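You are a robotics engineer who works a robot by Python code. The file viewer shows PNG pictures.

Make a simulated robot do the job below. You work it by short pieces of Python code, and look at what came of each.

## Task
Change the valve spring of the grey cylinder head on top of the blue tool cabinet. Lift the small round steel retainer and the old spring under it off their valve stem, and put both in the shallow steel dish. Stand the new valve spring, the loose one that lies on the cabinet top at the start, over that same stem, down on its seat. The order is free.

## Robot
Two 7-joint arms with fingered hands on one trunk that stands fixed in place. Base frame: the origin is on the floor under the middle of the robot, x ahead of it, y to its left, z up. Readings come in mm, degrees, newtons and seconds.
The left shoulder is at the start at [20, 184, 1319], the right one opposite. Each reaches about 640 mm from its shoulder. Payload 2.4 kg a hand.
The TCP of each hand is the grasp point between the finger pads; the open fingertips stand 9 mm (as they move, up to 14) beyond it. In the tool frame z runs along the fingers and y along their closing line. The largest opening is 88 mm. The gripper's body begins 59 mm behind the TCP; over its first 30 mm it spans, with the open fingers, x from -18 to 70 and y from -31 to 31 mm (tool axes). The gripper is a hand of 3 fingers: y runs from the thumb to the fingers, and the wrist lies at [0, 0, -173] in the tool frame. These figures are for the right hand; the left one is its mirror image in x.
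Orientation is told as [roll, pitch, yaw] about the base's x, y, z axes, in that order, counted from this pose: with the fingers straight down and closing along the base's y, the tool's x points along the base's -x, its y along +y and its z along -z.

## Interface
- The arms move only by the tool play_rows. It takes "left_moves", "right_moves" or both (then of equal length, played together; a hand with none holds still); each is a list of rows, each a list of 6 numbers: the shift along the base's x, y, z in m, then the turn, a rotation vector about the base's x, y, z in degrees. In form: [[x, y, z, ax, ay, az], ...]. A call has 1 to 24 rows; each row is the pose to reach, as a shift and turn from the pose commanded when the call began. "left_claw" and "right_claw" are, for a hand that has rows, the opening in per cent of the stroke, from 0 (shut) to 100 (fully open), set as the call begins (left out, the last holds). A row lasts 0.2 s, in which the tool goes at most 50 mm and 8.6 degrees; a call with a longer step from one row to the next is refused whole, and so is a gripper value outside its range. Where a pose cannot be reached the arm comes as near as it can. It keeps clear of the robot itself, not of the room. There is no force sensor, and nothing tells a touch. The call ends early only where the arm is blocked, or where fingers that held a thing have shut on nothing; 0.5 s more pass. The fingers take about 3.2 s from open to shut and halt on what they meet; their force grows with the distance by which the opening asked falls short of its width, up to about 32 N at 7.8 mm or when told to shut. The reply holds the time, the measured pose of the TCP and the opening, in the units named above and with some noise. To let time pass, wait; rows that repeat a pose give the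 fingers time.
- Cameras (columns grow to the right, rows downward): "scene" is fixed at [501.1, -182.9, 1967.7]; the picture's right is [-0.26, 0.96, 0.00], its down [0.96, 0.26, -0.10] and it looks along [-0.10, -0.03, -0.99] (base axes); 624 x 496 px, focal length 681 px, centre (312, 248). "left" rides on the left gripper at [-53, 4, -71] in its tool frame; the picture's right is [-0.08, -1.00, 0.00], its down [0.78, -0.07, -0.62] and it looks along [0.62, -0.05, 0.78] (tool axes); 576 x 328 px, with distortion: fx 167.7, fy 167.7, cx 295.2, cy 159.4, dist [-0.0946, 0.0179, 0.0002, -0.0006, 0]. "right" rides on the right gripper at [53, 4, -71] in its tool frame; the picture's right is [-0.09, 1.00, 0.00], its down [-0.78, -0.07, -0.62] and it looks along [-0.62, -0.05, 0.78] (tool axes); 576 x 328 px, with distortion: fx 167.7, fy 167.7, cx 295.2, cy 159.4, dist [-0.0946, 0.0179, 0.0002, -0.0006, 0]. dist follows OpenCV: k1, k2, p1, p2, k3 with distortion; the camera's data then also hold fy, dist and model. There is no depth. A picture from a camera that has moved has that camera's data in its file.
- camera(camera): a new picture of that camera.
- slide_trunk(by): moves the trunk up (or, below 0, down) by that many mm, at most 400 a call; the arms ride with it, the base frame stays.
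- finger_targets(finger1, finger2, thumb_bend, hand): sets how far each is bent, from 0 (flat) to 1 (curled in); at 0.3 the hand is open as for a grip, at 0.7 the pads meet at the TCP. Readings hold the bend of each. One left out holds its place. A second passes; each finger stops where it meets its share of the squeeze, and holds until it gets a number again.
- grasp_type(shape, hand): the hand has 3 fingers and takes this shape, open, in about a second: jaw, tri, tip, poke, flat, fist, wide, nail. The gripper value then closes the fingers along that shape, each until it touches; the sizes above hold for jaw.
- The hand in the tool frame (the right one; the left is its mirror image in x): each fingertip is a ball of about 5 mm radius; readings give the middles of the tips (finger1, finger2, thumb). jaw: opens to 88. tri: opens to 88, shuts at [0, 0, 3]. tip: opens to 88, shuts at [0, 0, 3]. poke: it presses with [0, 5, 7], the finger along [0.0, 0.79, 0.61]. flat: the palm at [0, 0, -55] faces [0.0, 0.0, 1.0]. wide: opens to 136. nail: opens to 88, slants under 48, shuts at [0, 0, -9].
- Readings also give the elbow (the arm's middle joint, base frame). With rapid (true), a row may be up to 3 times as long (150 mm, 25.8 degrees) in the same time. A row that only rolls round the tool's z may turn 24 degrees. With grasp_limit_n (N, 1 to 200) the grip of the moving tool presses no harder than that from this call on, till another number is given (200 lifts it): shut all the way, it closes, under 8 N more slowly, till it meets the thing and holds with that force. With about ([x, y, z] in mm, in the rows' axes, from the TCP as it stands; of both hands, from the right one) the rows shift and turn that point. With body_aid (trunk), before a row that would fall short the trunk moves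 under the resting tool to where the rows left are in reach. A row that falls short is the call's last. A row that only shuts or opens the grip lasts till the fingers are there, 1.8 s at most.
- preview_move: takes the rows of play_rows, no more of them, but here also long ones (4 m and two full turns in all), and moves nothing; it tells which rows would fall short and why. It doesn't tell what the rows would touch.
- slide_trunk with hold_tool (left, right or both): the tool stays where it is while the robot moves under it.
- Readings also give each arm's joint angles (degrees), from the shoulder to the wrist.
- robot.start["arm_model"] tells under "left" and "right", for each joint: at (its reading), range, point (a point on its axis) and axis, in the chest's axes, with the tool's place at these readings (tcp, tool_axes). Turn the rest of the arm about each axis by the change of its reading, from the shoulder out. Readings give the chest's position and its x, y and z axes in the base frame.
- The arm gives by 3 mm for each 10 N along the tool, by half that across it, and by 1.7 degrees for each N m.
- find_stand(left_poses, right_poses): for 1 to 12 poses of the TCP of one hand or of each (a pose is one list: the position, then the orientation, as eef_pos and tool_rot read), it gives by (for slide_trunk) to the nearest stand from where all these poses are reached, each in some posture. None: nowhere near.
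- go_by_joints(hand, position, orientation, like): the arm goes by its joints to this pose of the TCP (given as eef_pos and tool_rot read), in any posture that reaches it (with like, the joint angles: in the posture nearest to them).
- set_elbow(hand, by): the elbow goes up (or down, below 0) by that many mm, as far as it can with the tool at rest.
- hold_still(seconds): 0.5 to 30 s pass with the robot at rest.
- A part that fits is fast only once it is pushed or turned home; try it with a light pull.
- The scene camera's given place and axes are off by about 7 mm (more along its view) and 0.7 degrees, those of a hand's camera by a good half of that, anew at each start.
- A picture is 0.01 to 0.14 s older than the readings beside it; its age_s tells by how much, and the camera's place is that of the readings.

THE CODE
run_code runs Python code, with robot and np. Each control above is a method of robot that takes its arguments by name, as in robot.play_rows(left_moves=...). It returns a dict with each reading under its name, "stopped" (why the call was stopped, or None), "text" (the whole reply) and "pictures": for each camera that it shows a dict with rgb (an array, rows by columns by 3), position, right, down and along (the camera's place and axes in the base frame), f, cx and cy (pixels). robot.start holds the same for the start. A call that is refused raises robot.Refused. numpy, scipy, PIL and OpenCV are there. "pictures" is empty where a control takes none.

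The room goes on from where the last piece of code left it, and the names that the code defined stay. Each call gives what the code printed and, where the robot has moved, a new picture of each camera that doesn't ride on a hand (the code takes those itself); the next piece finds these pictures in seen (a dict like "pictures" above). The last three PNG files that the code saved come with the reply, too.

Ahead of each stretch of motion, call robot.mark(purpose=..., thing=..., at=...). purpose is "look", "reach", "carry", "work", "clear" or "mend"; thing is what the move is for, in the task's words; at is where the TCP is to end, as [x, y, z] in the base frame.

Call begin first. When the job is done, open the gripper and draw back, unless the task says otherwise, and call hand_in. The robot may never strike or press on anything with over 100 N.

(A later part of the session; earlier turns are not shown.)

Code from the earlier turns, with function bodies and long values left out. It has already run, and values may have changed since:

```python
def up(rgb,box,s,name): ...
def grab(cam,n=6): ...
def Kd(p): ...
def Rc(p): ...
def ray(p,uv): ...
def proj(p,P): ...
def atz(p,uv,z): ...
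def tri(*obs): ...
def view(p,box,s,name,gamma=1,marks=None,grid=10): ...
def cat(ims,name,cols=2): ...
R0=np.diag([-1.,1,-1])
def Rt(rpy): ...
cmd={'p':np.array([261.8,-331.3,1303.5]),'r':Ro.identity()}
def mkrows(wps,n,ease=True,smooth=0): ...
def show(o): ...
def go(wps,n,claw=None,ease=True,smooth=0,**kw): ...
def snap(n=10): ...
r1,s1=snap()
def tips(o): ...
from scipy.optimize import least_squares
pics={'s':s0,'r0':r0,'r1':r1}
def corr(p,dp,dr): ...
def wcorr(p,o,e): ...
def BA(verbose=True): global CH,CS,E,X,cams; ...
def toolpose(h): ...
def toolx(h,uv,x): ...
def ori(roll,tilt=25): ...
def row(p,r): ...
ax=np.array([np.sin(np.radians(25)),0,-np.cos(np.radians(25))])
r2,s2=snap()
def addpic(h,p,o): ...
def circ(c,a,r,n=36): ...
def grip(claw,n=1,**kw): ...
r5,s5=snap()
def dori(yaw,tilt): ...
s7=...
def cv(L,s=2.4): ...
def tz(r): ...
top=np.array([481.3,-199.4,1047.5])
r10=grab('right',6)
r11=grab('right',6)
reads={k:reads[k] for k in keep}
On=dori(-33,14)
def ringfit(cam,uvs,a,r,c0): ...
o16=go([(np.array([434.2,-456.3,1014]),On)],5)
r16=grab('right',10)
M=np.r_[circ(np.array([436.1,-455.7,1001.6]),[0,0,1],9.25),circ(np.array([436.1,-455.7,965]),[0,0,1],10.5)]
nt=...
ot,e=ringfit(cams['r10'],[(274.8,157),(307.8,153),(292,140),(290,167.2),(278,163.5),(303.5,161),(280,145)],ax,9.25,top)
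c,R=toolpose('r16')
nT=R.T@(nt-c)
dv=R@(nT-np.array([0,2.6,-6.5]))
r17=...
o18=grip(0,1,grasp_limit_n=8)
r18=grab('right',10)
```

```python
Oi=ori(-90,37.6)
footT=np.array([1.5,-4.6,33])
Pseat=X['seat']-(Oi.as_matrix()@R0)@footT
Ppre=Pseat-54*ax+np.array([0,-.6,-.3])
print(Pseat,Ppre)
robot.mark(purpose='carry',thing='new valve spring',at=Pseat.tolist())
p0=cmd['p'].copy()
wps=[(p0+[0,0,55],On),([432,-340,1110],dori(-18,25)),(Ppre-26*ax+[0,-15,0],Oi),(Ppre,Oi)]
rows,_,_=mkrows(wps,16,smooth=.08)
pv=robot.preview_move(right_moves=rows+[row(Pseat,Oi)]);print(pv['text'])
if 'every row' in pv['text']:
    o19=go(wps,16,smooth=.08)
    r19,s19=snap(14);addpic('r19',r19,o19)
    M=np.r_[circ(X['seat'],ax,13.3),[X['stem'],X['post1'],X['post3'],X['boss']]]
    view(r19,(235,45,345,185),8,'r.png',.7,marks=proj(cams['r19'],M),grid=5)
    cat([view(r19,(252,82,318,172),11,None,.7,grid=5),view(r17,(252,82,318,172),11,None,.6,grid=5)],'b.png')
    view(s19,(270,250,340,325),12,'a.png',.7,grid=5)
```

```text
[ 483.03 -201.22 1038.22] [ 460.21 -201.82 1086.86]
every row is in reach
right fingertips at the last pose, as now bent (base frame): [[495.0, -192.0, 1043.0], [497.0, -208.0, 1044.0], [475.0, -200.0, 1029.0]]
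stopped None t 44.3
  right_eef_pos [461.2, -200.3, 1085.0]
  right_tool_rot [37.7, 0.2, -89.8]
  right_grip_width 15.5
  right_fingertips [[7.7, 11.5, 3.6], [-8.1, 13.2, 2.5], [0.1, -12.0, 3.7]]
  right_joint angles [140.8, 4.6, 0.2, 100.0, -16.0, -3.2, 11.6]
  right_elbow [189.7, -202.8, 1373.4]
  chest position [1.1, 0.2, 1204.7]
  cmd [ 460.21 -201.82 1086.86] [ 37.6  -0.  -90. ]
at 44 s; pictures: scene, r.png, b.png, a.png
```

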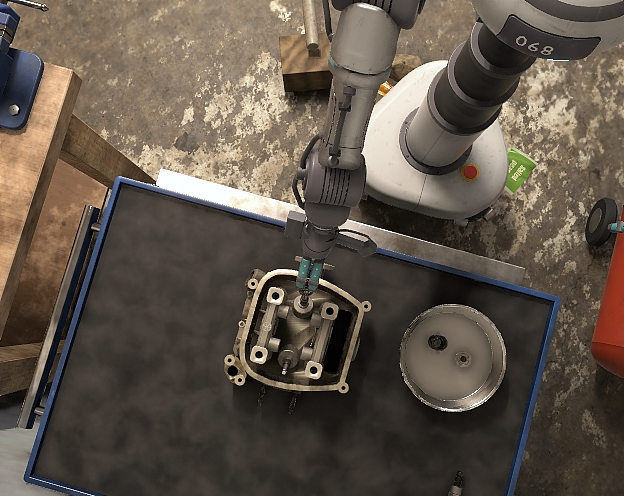

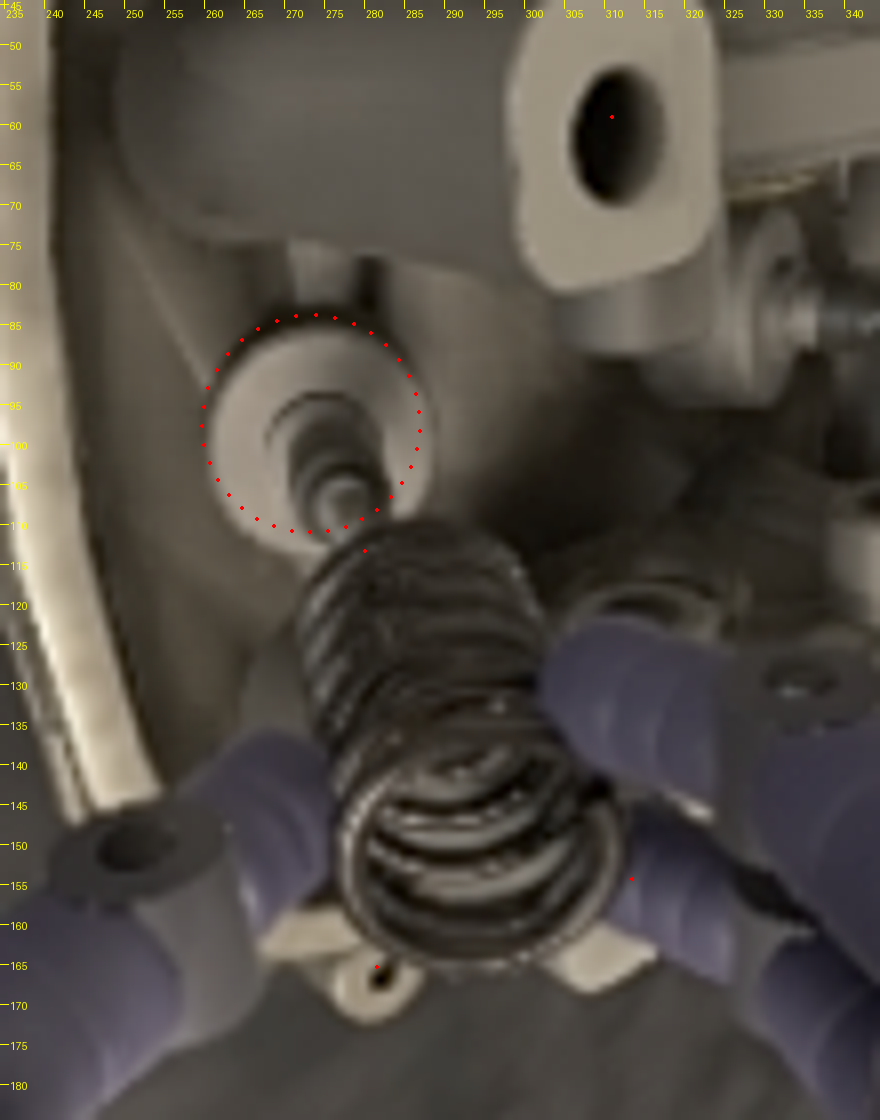

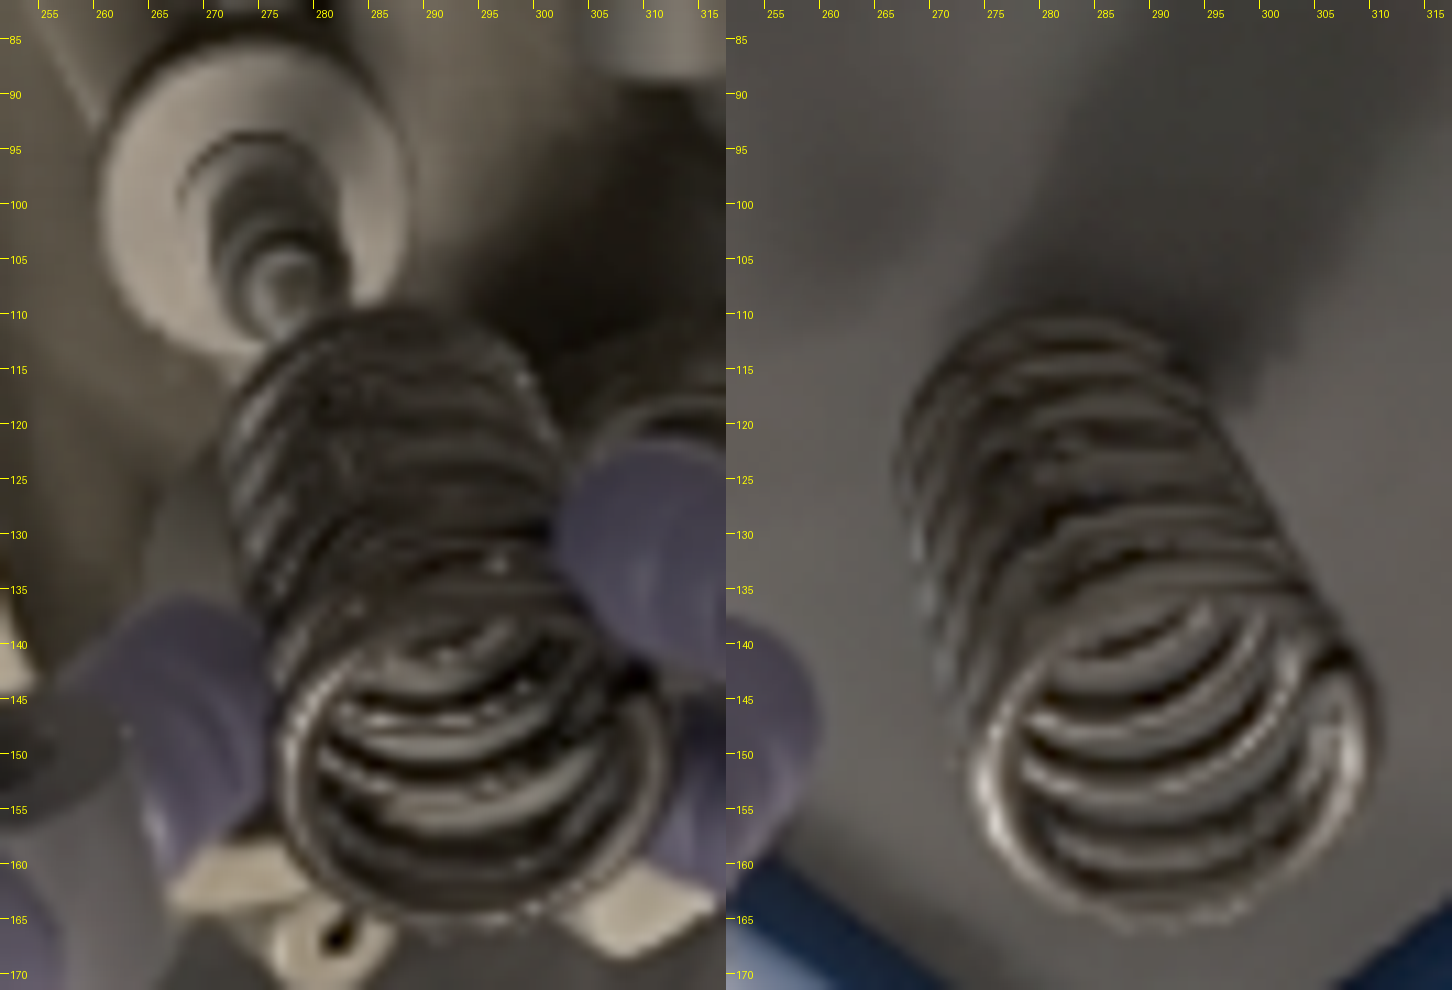

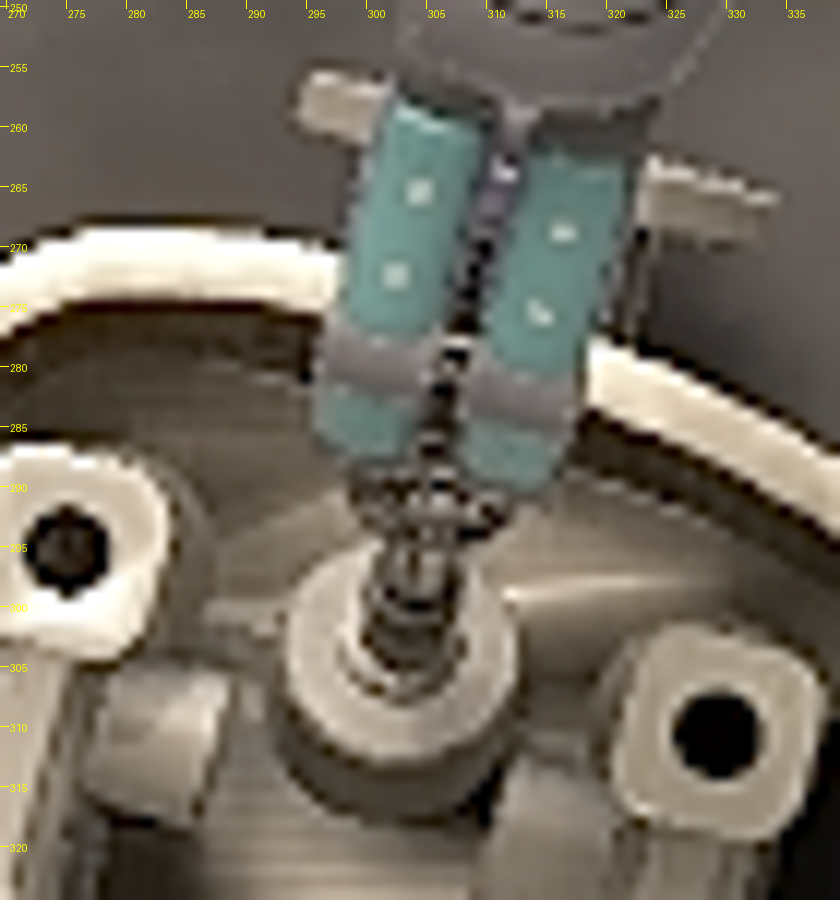

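```python
def resect(h,D):
    base=corr(pics[h],CH[:3],CH[3:])
    def f(e):
        cam=wcorr(base,reads[h],e)
        return np.concatenate([(proj(cam,X[n])[0]-uv)/.35 for n,uv in D.items()]+[e[:3]/1.2,e[3:]/.15])
    so=least_squares(f,np.zeros(6));E[h]=so.x;cams[h]=wcorr(base,reads[h],so.x);print(h,'pose corr',so.x,'res',so.fun[:-6]*.35)
resect('r19',{'seat':(274.5,99.8),'post3':(311.6,61.4),'boss':(282.2,166.6)})
# reference: spring upright in r17
up_=np.array([0,0,1.])
t17,e=ringfit(cams['r17'],[(275,153),(308.3,150),(291.5,136.2),(290,164.8),(277.8,160),(303.8,159.5),(279.5,143),(299,137)],up_,9.25,nt);print(t17,e)
def outl(cam,c,a,r=10.5):
    uv=proj(cam,circ(c,a,r,180));return uv[:,0].min(),uv[:,1].min(),uv[:,0].max()
for L in [34,36,38,40]: print(L,np.array(outl(cams['r17'],t17-L*up_,up_)),np.array(outl(cams['r16'],nt-L*up_,up_)))
print('seen r17 266.5 109.7; r16 263.4 100.8')
t19,e=ringfit(cams['r19'],[(277.8,152),(311,151),(294,136),(293,164.7),(280.5,159.5),(306,160),(281,144),(300,164)],ax,9.25,X['seat']-90*ax);print(t19,e)
def rel(P):
    d=P-X['seat'];return np.array([d@np.array([-ax[2],0,ax[0]]),d[1],-d@ax])
print('top rel',rel(t19))
for L in [34,36,38,40]:
    def f(a):
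        v=np.array([a[0],a[1],-1]);v/=np.linalg.norm(v);l,t,_=outl(cams['r19'],t19+L*v,v);return [l-271.3,t-109.2]
    a=least_squares(f,[.46,0]).x;v=np.array([a[0],a[1],-1]);v/=np.linalg.norm(v)
    print(L,'foot rel',rel(t19+L*v),np.degrees(np.arctan(a)),proj(cams['s'],t19+L*v),proj(cams['s'],circ(t19+L*v,v,10.5))[:,1].max())
```

```text
r19 pose corr [-0.07  1.3  -0.59  0.09  0.04 -0.01] res [-0.27 -0.24  0.16  0.12 -0.03 -0.06]
[ 436.97 -455.1  1002.98] [ 0.08 -0.17  0.18 -0.11 -0.04  0.23 -0.11 -0.08]
34 [266.09 109.82 295.84] [263.03 100.49 289.82]
36 [265.79 108.76 295.17] [262.81  99.67 289.29]
38 [265.51 107.73 294.51] [262.59  98.86 288.76]
40 [265.23 106.73 293.87] [262.38  98.08 288.25]
seen r17 266.5 109.7; r16 263.4 100.8
[ 460.57 -198.98 1093.77] [ 0.05 -0.29  0.14 -0.18 -0.14  0.08 -0.04  0.36]
top rel [ 0.41  0.74 93.05]
34 foot rel [ 1.81  0.83 59.07] [27.37  0.17] [[307.37 286.91]] 293.9301743030959
36 foot rel [ 1.89 -0.   57.08] [27.35 -1.33] [[306.61 287.44]] 294.480793230038
38 foot rel [ 1.96 -0.81 55.11] [27.34 -2.63] [[305.86 287.97]] 295.02499272891447
40 foot rel [ 2.03 -1.61 53.15] [27.33 -3.78] [[305.13 288.5 ]] 295.56362685390593
at 44 s; pictures: none, as the robot has not moved
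```

```python
def inhand(h,ring,foot_lt,L=34):
    t,e=ringfit(cams[h],ring,ax,9.25,toolpose(h)[0]-6*ax)
    def f(a):
        v=np.array([a[0],a[1],-1]);v/=np.linalg.norm(v);l,tt,_=outl(cams[h],t+L*v,v);return [l-foot_lt[0],tt-foot_lt[1]]
    a=least_squares(f,[.46,0]).x;v=np.array([a[0],a[1],-1]);v/=np.linalg.norm(v)
    print('top',rel(t),'foot',rel(t+L*v),np.degrees(np.arctan(a)))
    return t,t+L*v
ring19=[(277.8,152),(311,151),(294,136),(293,164.7),(280.5,159.5),(306,160),(281,144),(300,164)]
print('old at rest');inhand('r10',[(274.8,157),(307.8,153),(292,140),(290,167.2),(278,163.5),(303.5,161),(280,145)],(266,111.5))
t,ft=inhand('r19',ring19,(271.3,109.2))
c,R=toolpose('r19');fT=R.T@(ft-c);tT=R.T@(t-c);err=c-cmd['p'];print('err',err,fT,tT)
Oi=ori(-90,35.3)
def Pat(h,err): return X['seat']-h*ax-(Oi.as_matrix()@R0)@fT-err
o20=go([(Pat(47,err),Oi),(Pat(26,err),Oi)],6)
r20,s20=snap(14);addpic('r20',r20,o20)
M=np.r_[circ(X['seat'],ax,13.3),[X['stem'],X['post1'],X['post3'],X['boss']]]
view(r20,(235,50,360,200),8,'r.png',.7,marks=proj(cams['r20'],M),grid=5)
cat([view(r20,(252,82,318,172),11,None,.7,grid=5),view(r19,(252,82,318,172),11,None,.7,grid=5)],'b.png')
view(s20,(270,250,340,325),12,'a.png',.7,grid=5)
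```

```text
old at rest
top [-0.04 -1.2  39.98] foot [-0.01  0.11  6.  ] [25.05  2.43]
top [ 0.41  0.74 93.05] foot [ 1.81  0.83 59.07] [27.37  0.17]
err [ 0.92  2.82 -2.46] [-0.05 -0.8  25.7 ] [ 0.06  5.28 -7.76]
stopped None t 45.9
  right_eef_pos [474.7, -200.1, 1058.0]
  right_tool_rot [35.6, -0.2, -89.9]
  right_grip_width 15.5
  right_fingertips [[7.7, 11.5, 3.6], [-8.1, 13.2, 2.5], [0.1, -12.0, 3.7]]
  right_joint angles [133.4, 4.2, 0.6, 93.4, -15.9, -4.6, 11.5]
  right_elbow [209.7, -201.0, 1351.8]
  chest position [1.1, 0.4, 1204.7]
  cmd [ 473.41 -202.49 1056.73] [ 35.3   0.  -90. ]
at 46 s; pictures: scene, r.png, b.png, a.png
```

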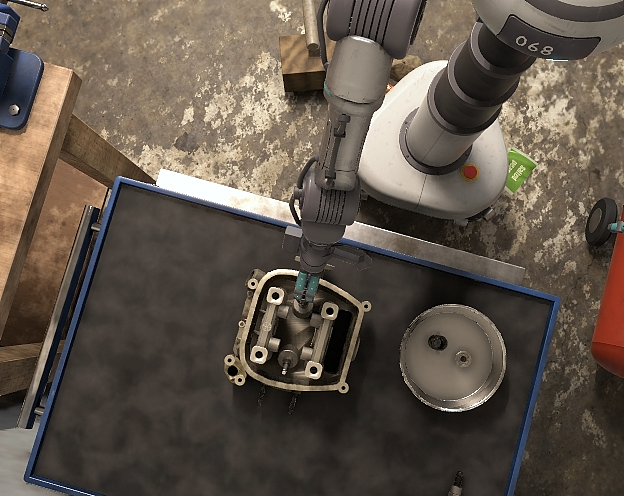

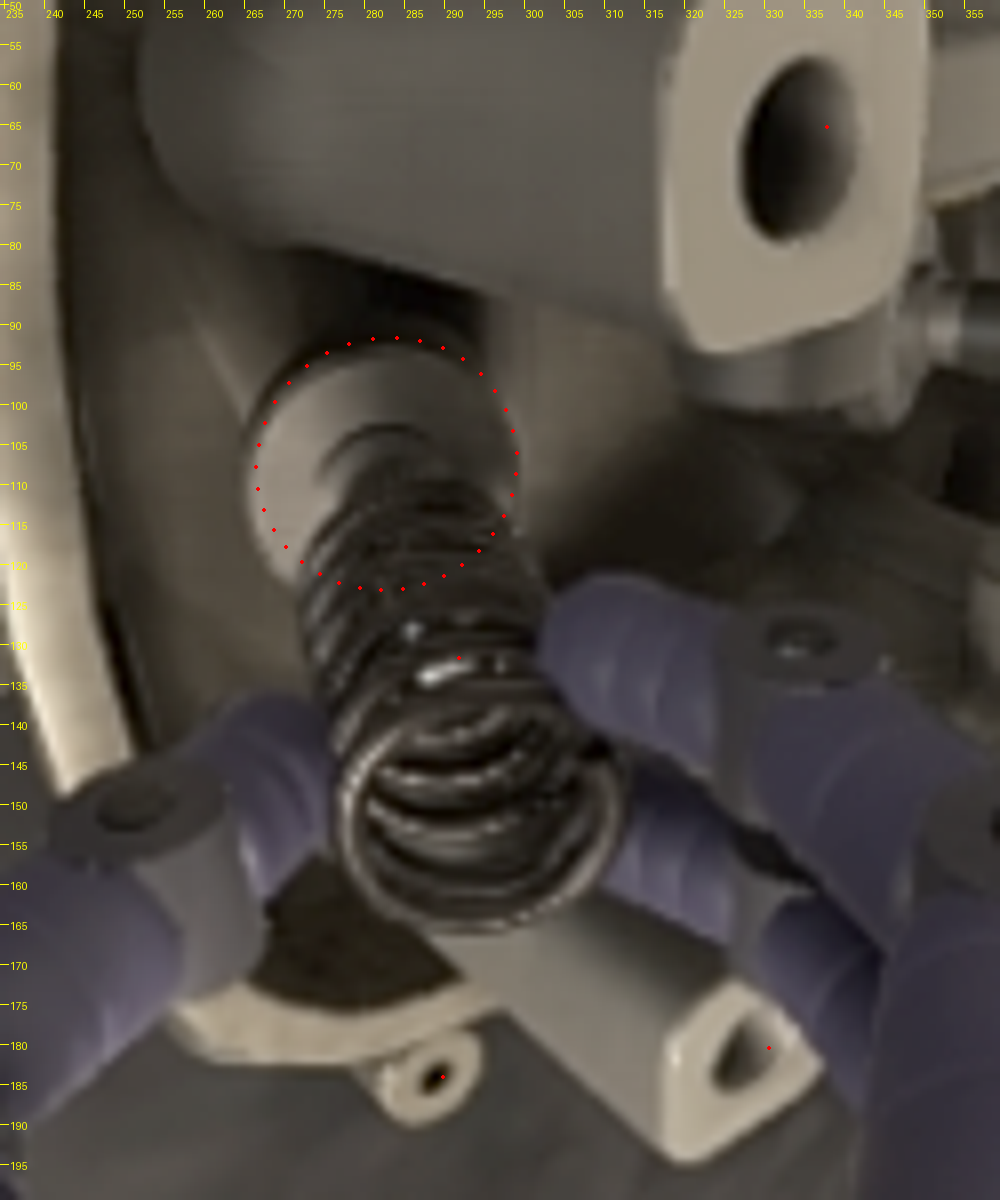

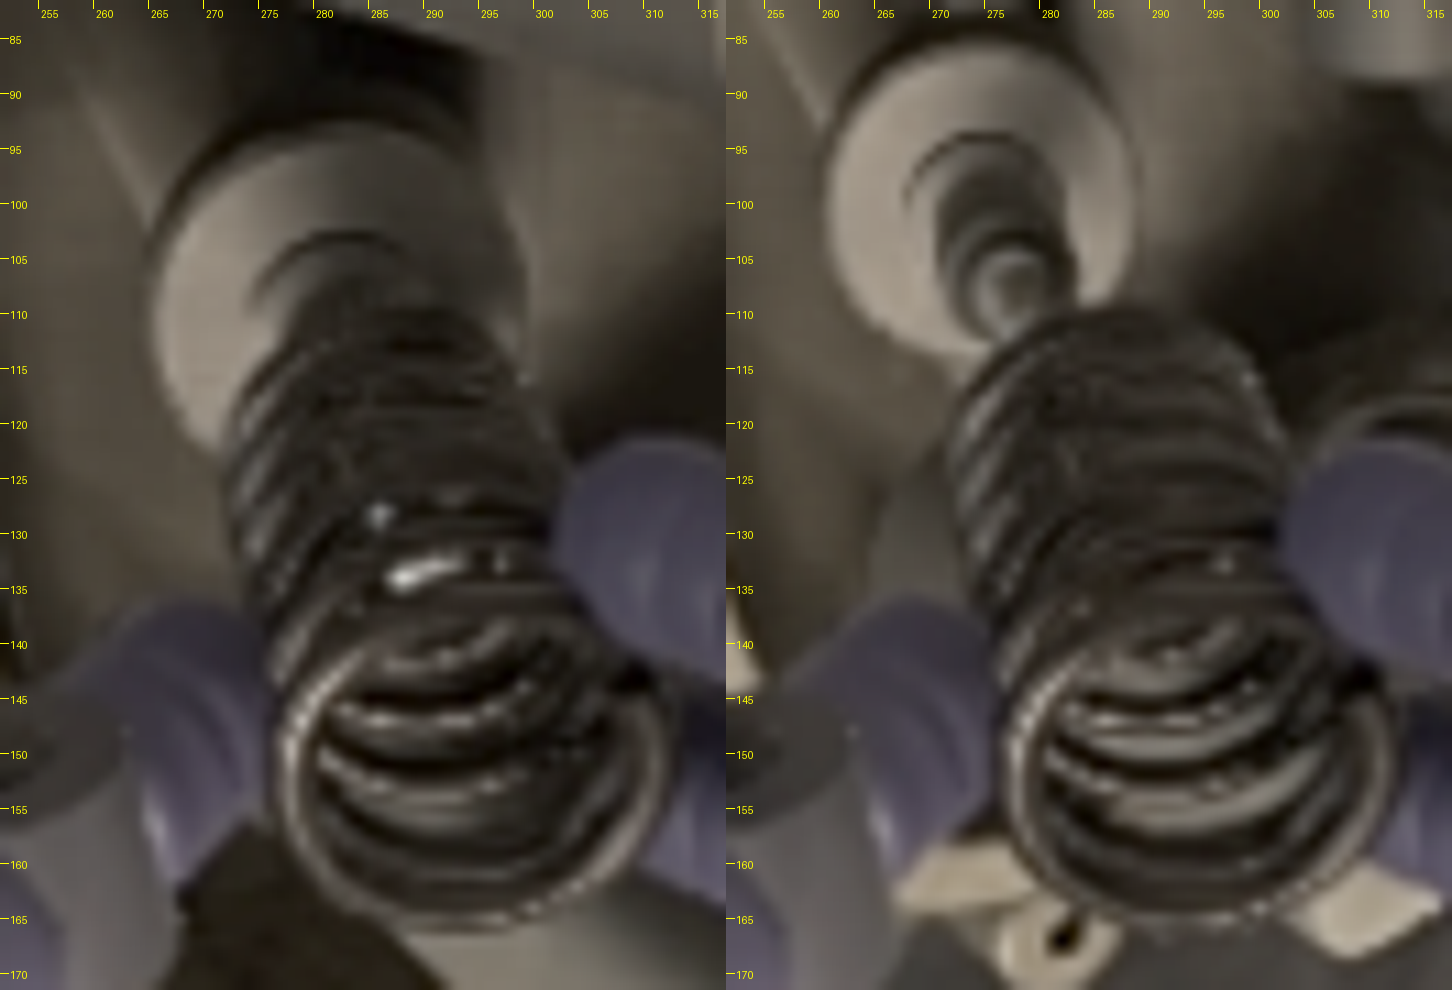

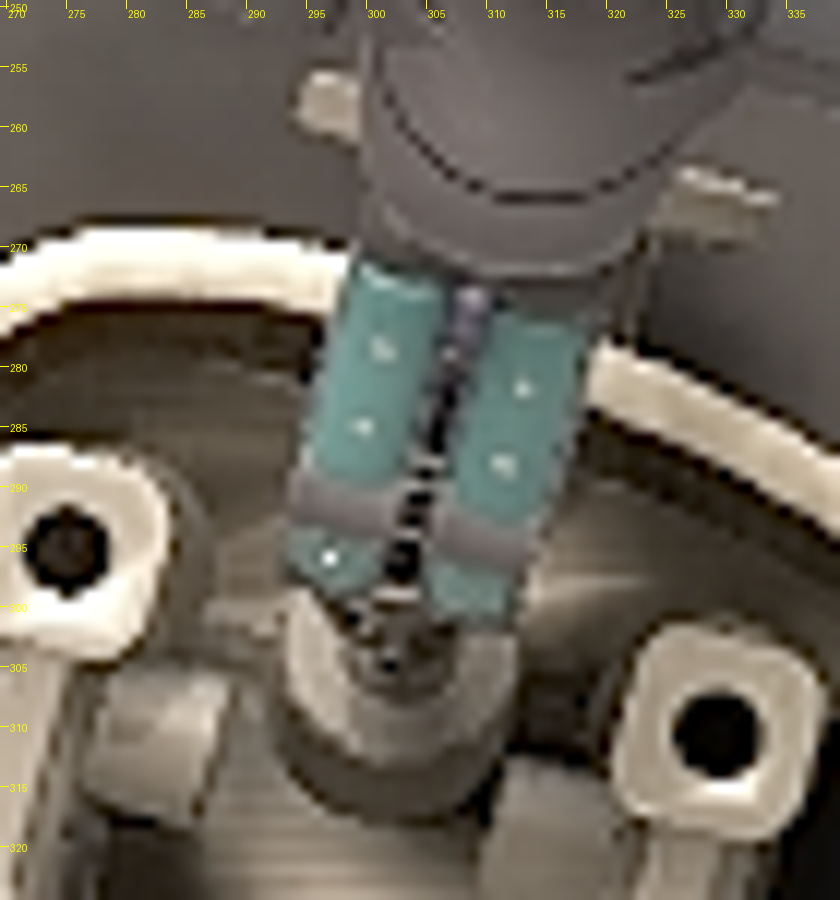

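```python
resect('r20',{'seat':(282.2,108.9),'post3':(334.3,68),'boss':(288.7,184.3),'post1':(328.2,181.2),'stem':(290,133.4)})
t,ft=inhand('r20',ring19,(271.3,109.2))
c,R=toolpose('r20');err=c-cmd['p'];print(err)
```

```text
r20 pose corr [ 0.74  1.19  1.37 -0.05  0.1  -0.03] res [-0.49  0.51  0.22  0.03 -0.01  0.07  0.29 -0.1  -0.09 -0.41]
top [ 0.15 -0.36 60.27] foot [ 0.26 -0.41 26.27] [25.18 -0.09]
[2.03 3.58 2.64]
at 46 s; pictures: none, as the robot has not moved
```

```python
o21=go([(cmd['p']+21.5*ax+np.array([-.2,.3,-.1]),Oi)],6)
r21,s21=snap(14);addpic('r21',r21,o21)
M=np.r_[circ(X['seat'],ax,13.3),[X['stem'],X['post1'],X['post3'],X['boss']]]
view(r21,(235,55,370,215),7.5,'r.png',.7,marks=proj(cams['r21'],M),grid=5)
cat([view(r21,(252,92,318,177),11,None,.6,grid=5),view(r10,(252,92,318,177),11,None,.6,grid=5)],'b.png')
```

```text
stopped None t 47.4
  right_eef_pos [482.2, -201.4, 1039.4]
  right_tool_rot [35.7, -0.2, -89.8]
  right_grip_width 16.9
  right_fingertips [[7.7, 11.5, 3.6], [-7.6, 15.2, 2.5], [-0.9, -12.1, 1.4]]
  right_joint angles [129.1, 4.2, 0.6, 90.0, -15.8, -3.6, 11.4]
  right_elbow [224.4, -203.8, 1333.7]
  chest position [-1.7, -0.6, 1207.1]
  cmd [ 482.3  -202.19 1037.14] [ 35.3   0.  -90. ]
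at 47 s; pictures: scene, r.png, b.png
```

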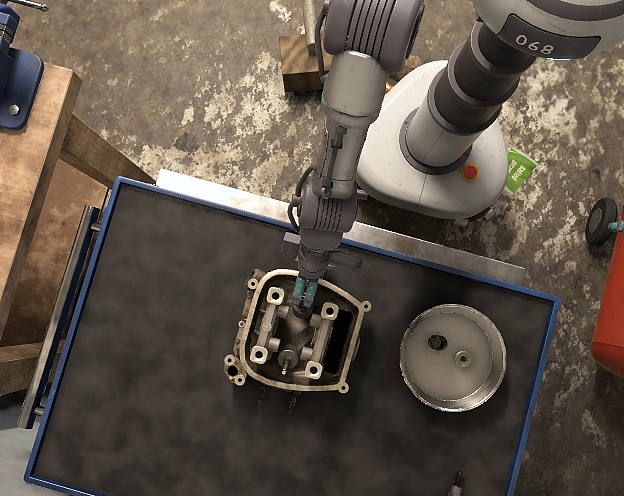

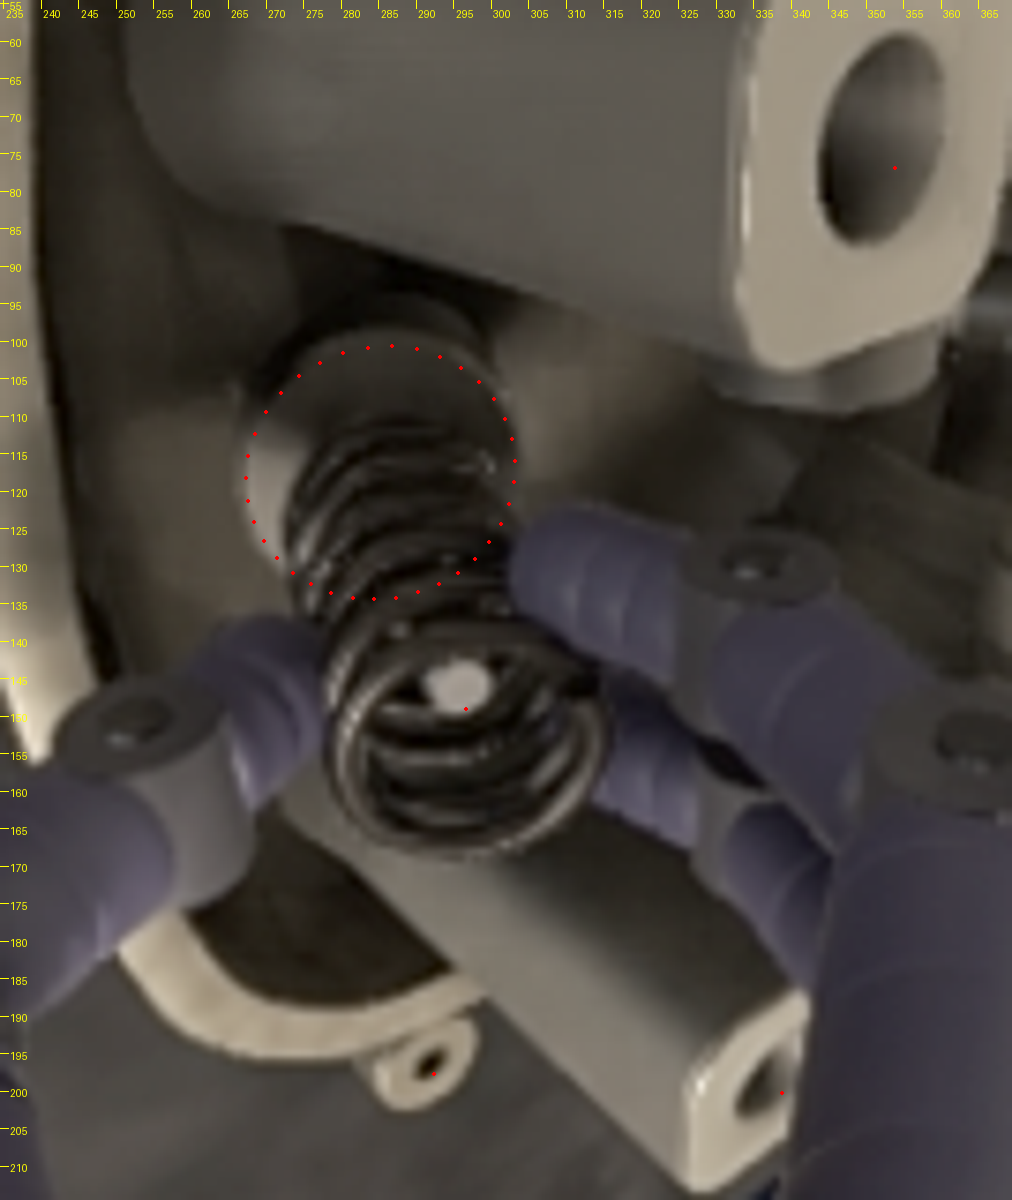

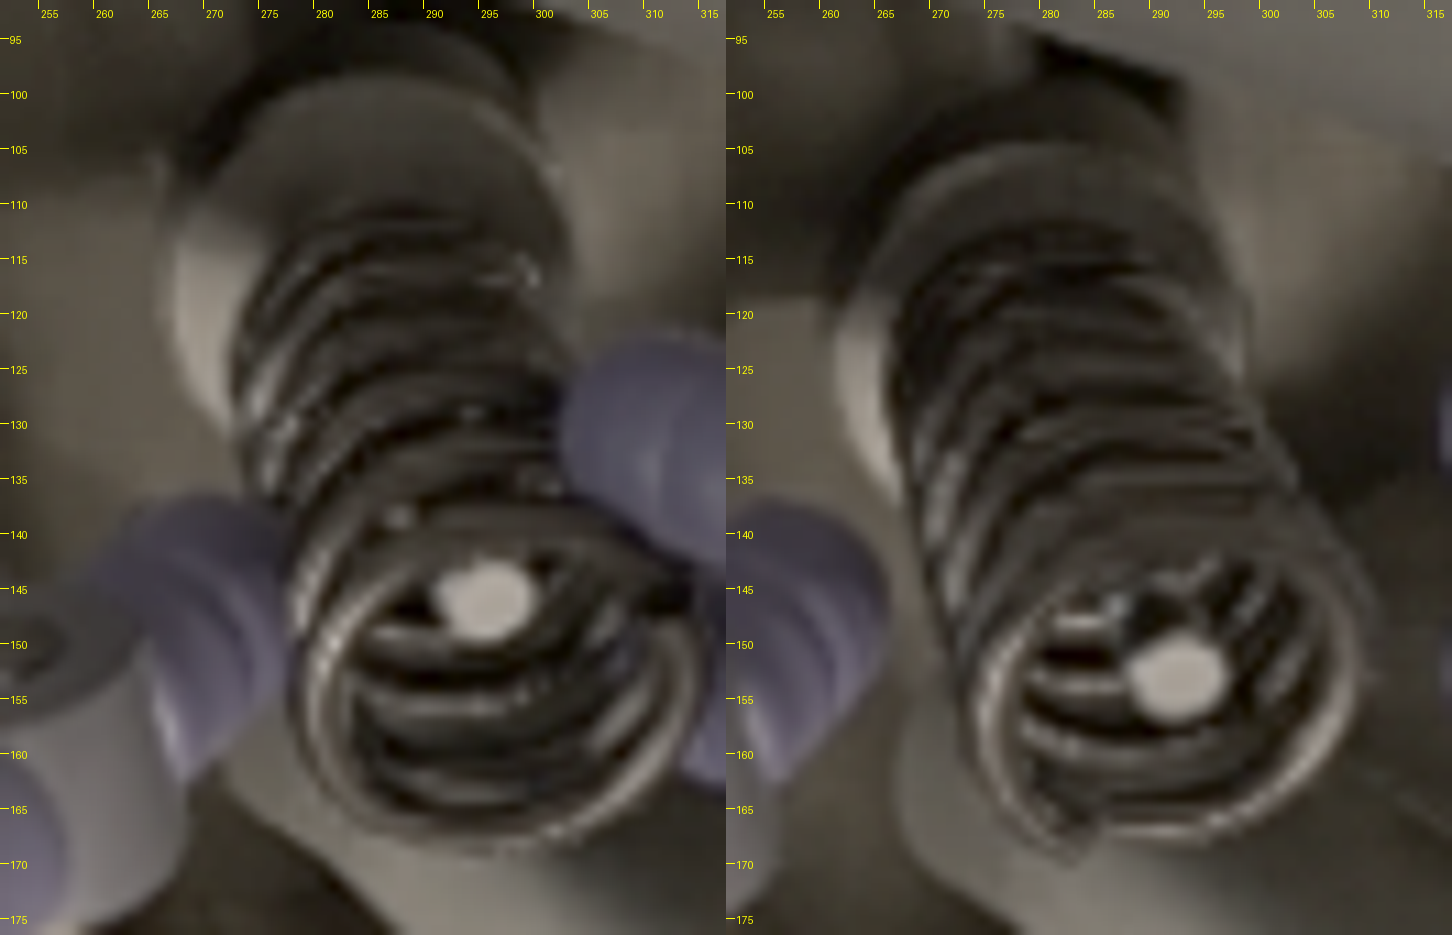

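```python
resect('r21',{'seat':(285,115.3),'post3':(352,73),'boss':(291.7,196.3),'post1':(337,198.6),'stem':(295.7,146.2)})
ring21=[(280.3,155),(313.7,154),(297,139.3),(296,167.6),(283,163),(309,162.7),(282.5,148),(303,166.5)]
t,ft=inhand('r21',ring21,(272.3,110.5))
# where the hand really is, from the camera
def handfromcam(h):
    Rn=Rc(corr(pics['r10'],CH[:3],CH[3:]));
    cam=cams[h];return cam['position']
for h in ['r19','r20','r21','r10']: print(h,rel(cams[h]['position']),rel(pics[h]['position']),rel(np.array(reads[h]['right_eef_pos'])))
M=np.r_[circ(X['seat'],ax,13.3),circ(X['seat']-6*ax,ax,10.5),circ(X['seat']-40*ax,ax,9.25)]
cat([view(r21,(252,92,318,177),11,None,.6,grid=5,marks=proj(cams['r21'],M)),view(r10,(252,92,318,177),11,None,.6,grid=5,marks=proj(cams['r10'],M))],'b.png')
cat([view(s21,(285,280,325,322),18,None,.6,grid=5),view(s7,(285,280,325,322),18,None,.6,grid=5)],'a.png')
cat([view(r2,(340,65,410,110),12,None,.6,grid=5),view(r19,(310,62,380,107),12,None,.6,grid=5),view(r5,(335,62,405,107),12,None,.6,grid=5),view(r1,(280,112,325,157),12,None,.6,grid=5)],'r.png')
print(o21['text'])
```

```text
r21 pose corr [ 0.02 -1.39  1.04 -0.1   0.15  0.05] res [-0.32  1.    0.2  -0.09 -0.19 -0.24  0.6  -0.48 -0.39 -0.01]
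top [ 0.63 -2.12 45.35] foot [ 0.37 -1.62 11.35] [24.56  0.93]
r19 [-11.31  52.6  165.1 ] [-12.51  50.92 156.59] [-2.72 -0.58 84.83]
r20 [ -8.79  52.34 132.54] [-11.95  50.52 122.78] [-1.9  -0.38 54.65]
r21 [ -9.4   51.59 115.46] [-11.75  52.32 105.7 ] [-2.96 -1.68 34.62]
r10 [-11.14  53.91 113.46] [-11.81  53.12 104.62] [-0.22 -0.58 34.34]
time_s: 47.4
left_eef_pos: [304.7, 195.8, 1133.6]
left_tool_rot: [0.0, 0.0, 0.0]
left_grip_width: 87.6
left_shape: jaw
left_bend: [0.3, 0.3, 0.3]
left_fingertips: [[-7.3, 49.2, 2.7], [7.7, 49.2, 3.0], [-0.6, -50.0, 3.0]]
left_joint angles: [131.9, 51.7, 61.5, 111.3, 115.1, 87.0, -37.4]
left_elbow: [152.1, 359.0, 1307.2]
right_eef_pos: [482.2, -201.4, 1039.4]
right_tool_rot: [35.7, -0.2, -89.8]
right_grip_width: 16.9
right_shape: jaw
right_bend: [0.64, 0.62, 0.63]
right_fingertips: [[7.7, 11.5, 3.6], [-7.6, 15.2, 2.5], [-0.9, -12.1, 1.4]]
right_joint angles: [129.1, 4.2, 0.6, 90.0, -15.8, -3.6, 11.4]
right_elbow: [224.4, -203.8, 1333.7]
right joints allow a turn about the tool's z of: [240.0, -240.0]
trunk travel left (down, up): [-420.0, 410.0]
chest position: [-1.7, -0.6, 1207.1]
chest axes: [[1.0, -0.0003, 0.0009], [0.0003, 1.0, -0.0001], [-0.0009, 0.0001, 1.0]]
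at 47 s; pictures: b.png, a.png, r.png
```

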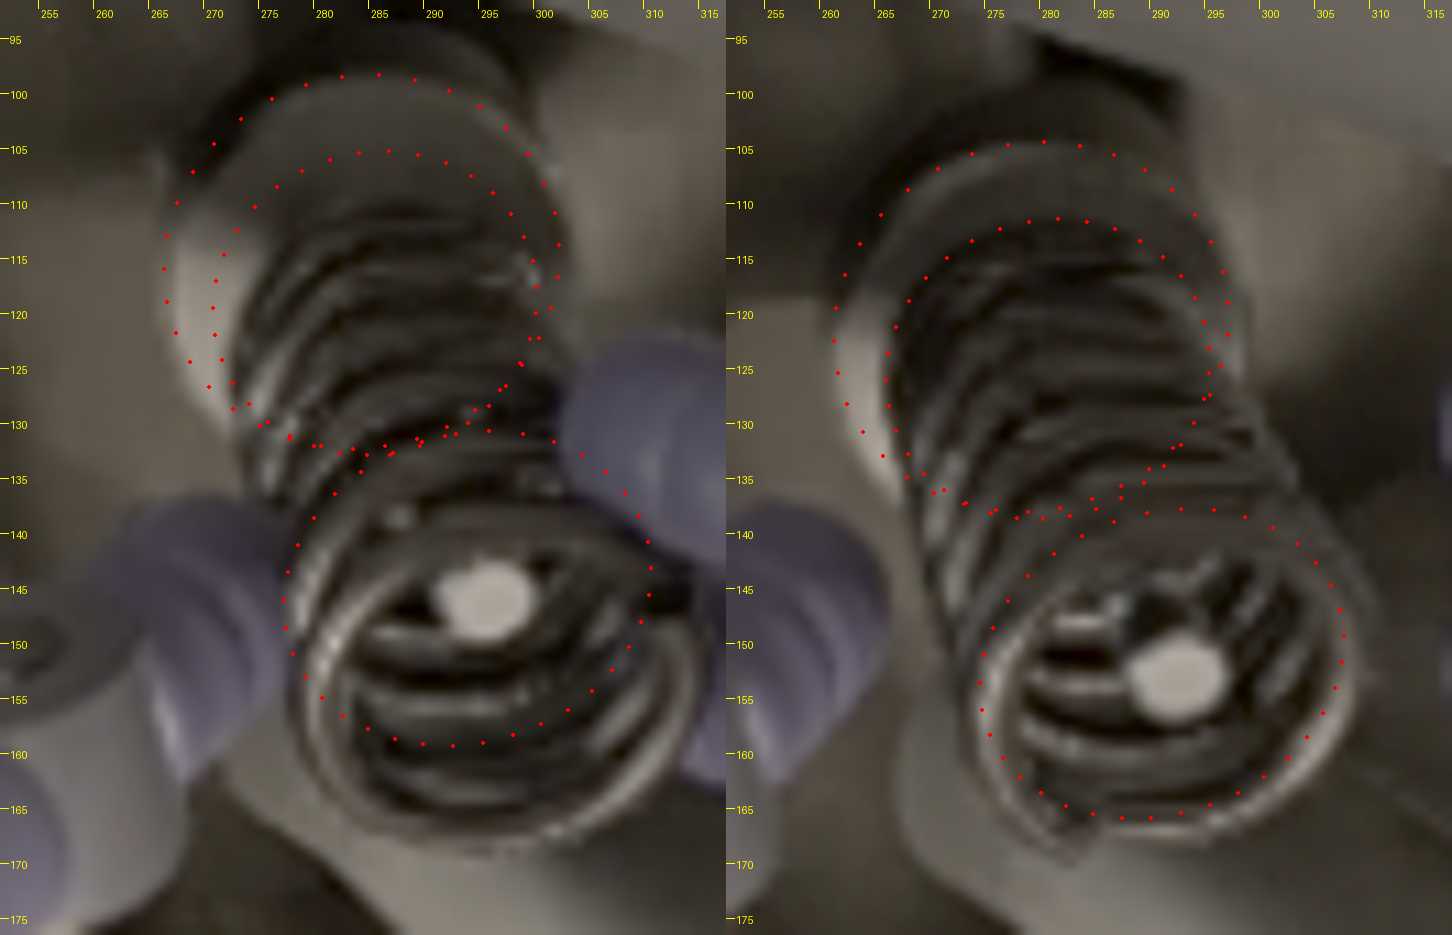

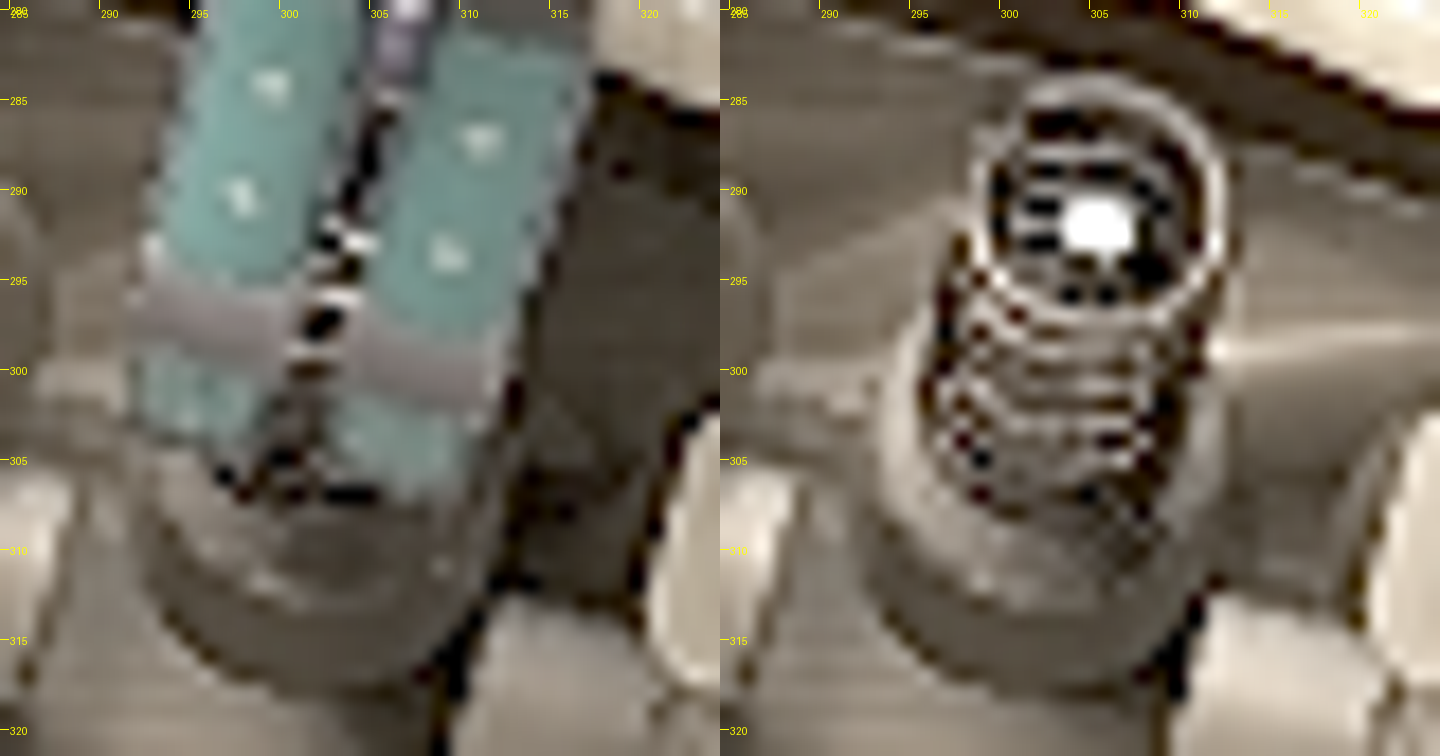

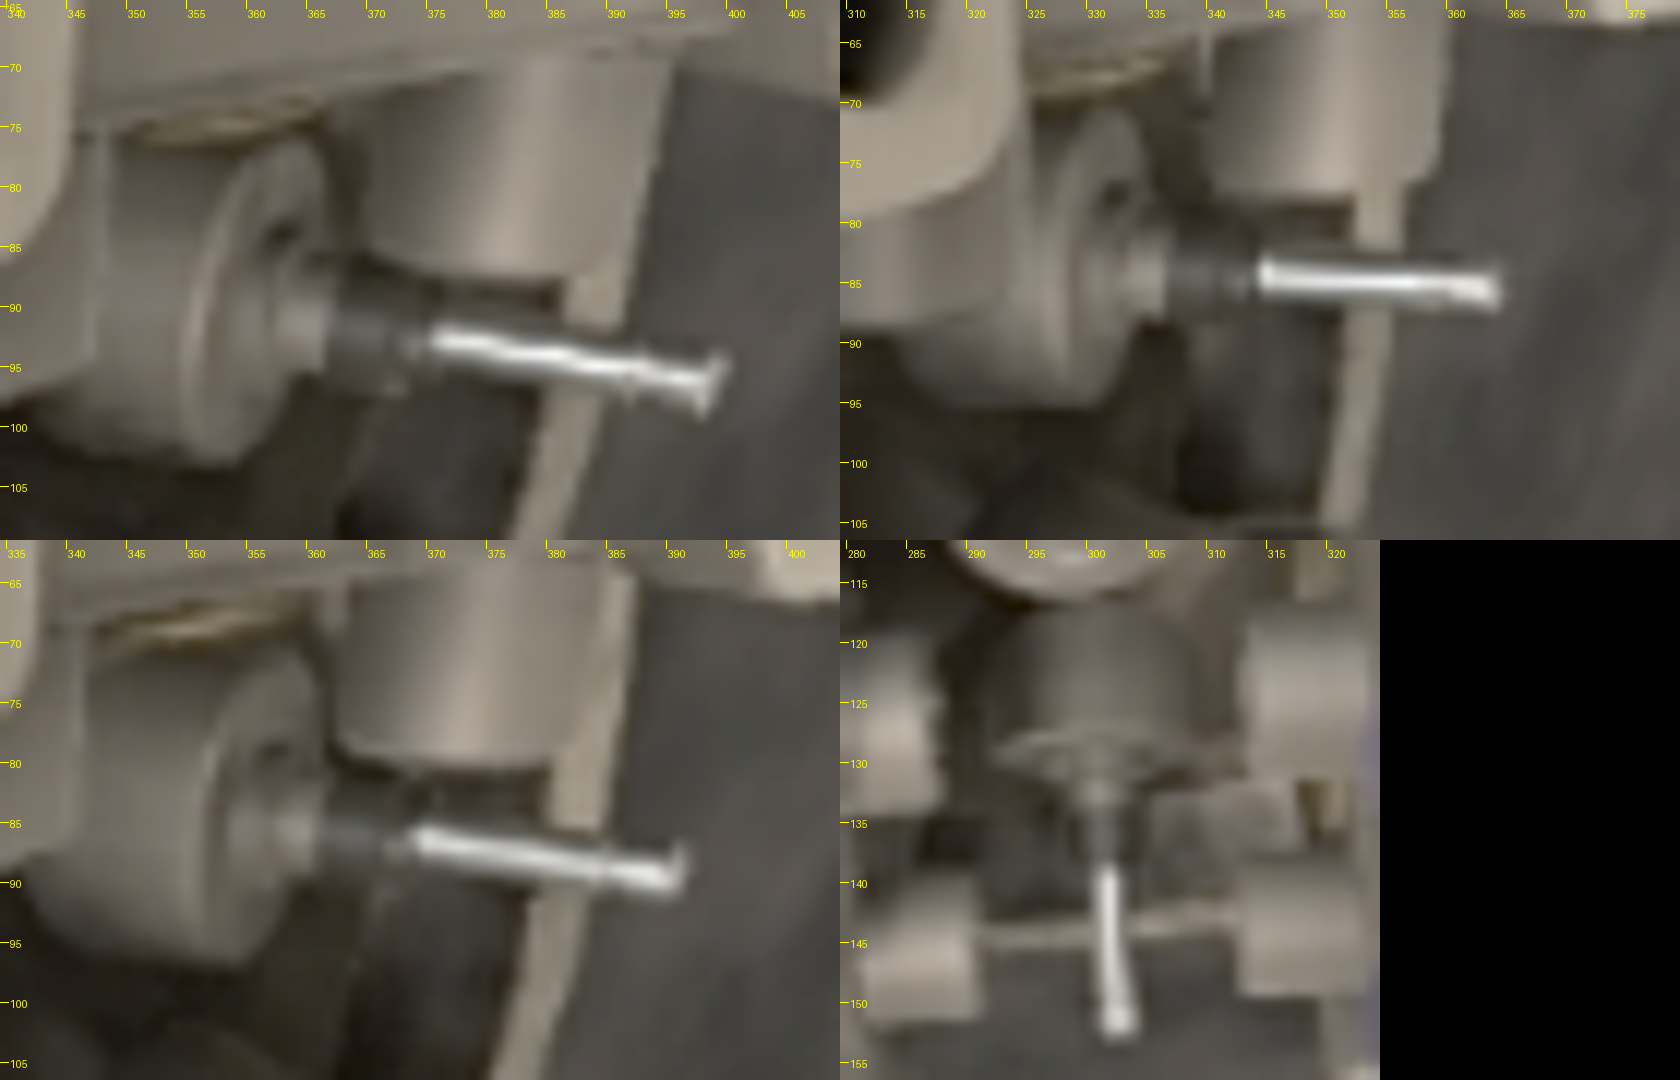

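```python
Pdown=cmd['p'].copy()
robot.mark(purpose='carry',thing='new valve spring',at=(Pdown+[0,2,1]).tolist())
o22=go([(Pdown-5*ax+[0,.6,0],Oi),(Pdown-6*ax+[0,2.0,0],Oi)],3)
r22,s22=snap(14);addpic('r22',r22,o22)
M=np.r_[circ(X['seat'],ax,13.3),[X['stem'],X['post1'],X['post3'],X['boss']]]
view(r22,(235,55,370,215),7.5,'r.png',.7,marks=proj(cams['r22'],M),grid=5)
cat([view(r22,(252,92,318,177),11,None,.6,grid=5),view(r21,(252,92,318,177),11,None,.6,grid=5)],'b.png')
cat([view(s22,(285,280,325,322),18,None,.6,grid=5),view(s21,(285,280,325,322),18,None,.6,grid=5)],'a.png')
```

```text
stopped None t 48.2
  right_eef_pos [480.9, -199.4, 1043.9]
  right_tool_rot [35.6, -0.2, -89.9]
  right_grip_width 16.8
  right_fingertips [[7.7, 11.5, 3.6], [-8.2, 14.3, 2.7], [-0.9, -12.1, 1.4]]
  right_joint angles [130.0, 3.8, 0.6, 90.9, -15.6, -3.7, 11.6]
  right_elbow [218.5, -198.5, 1339.2]
  chest position [0.8, 0.6, 1206.4]
  cmd [ 479.76 -200.19 1042.58] [ 35.3   0.  -90. ]
at 48 s; pictures: scene, r.png, b.png, a.png
```

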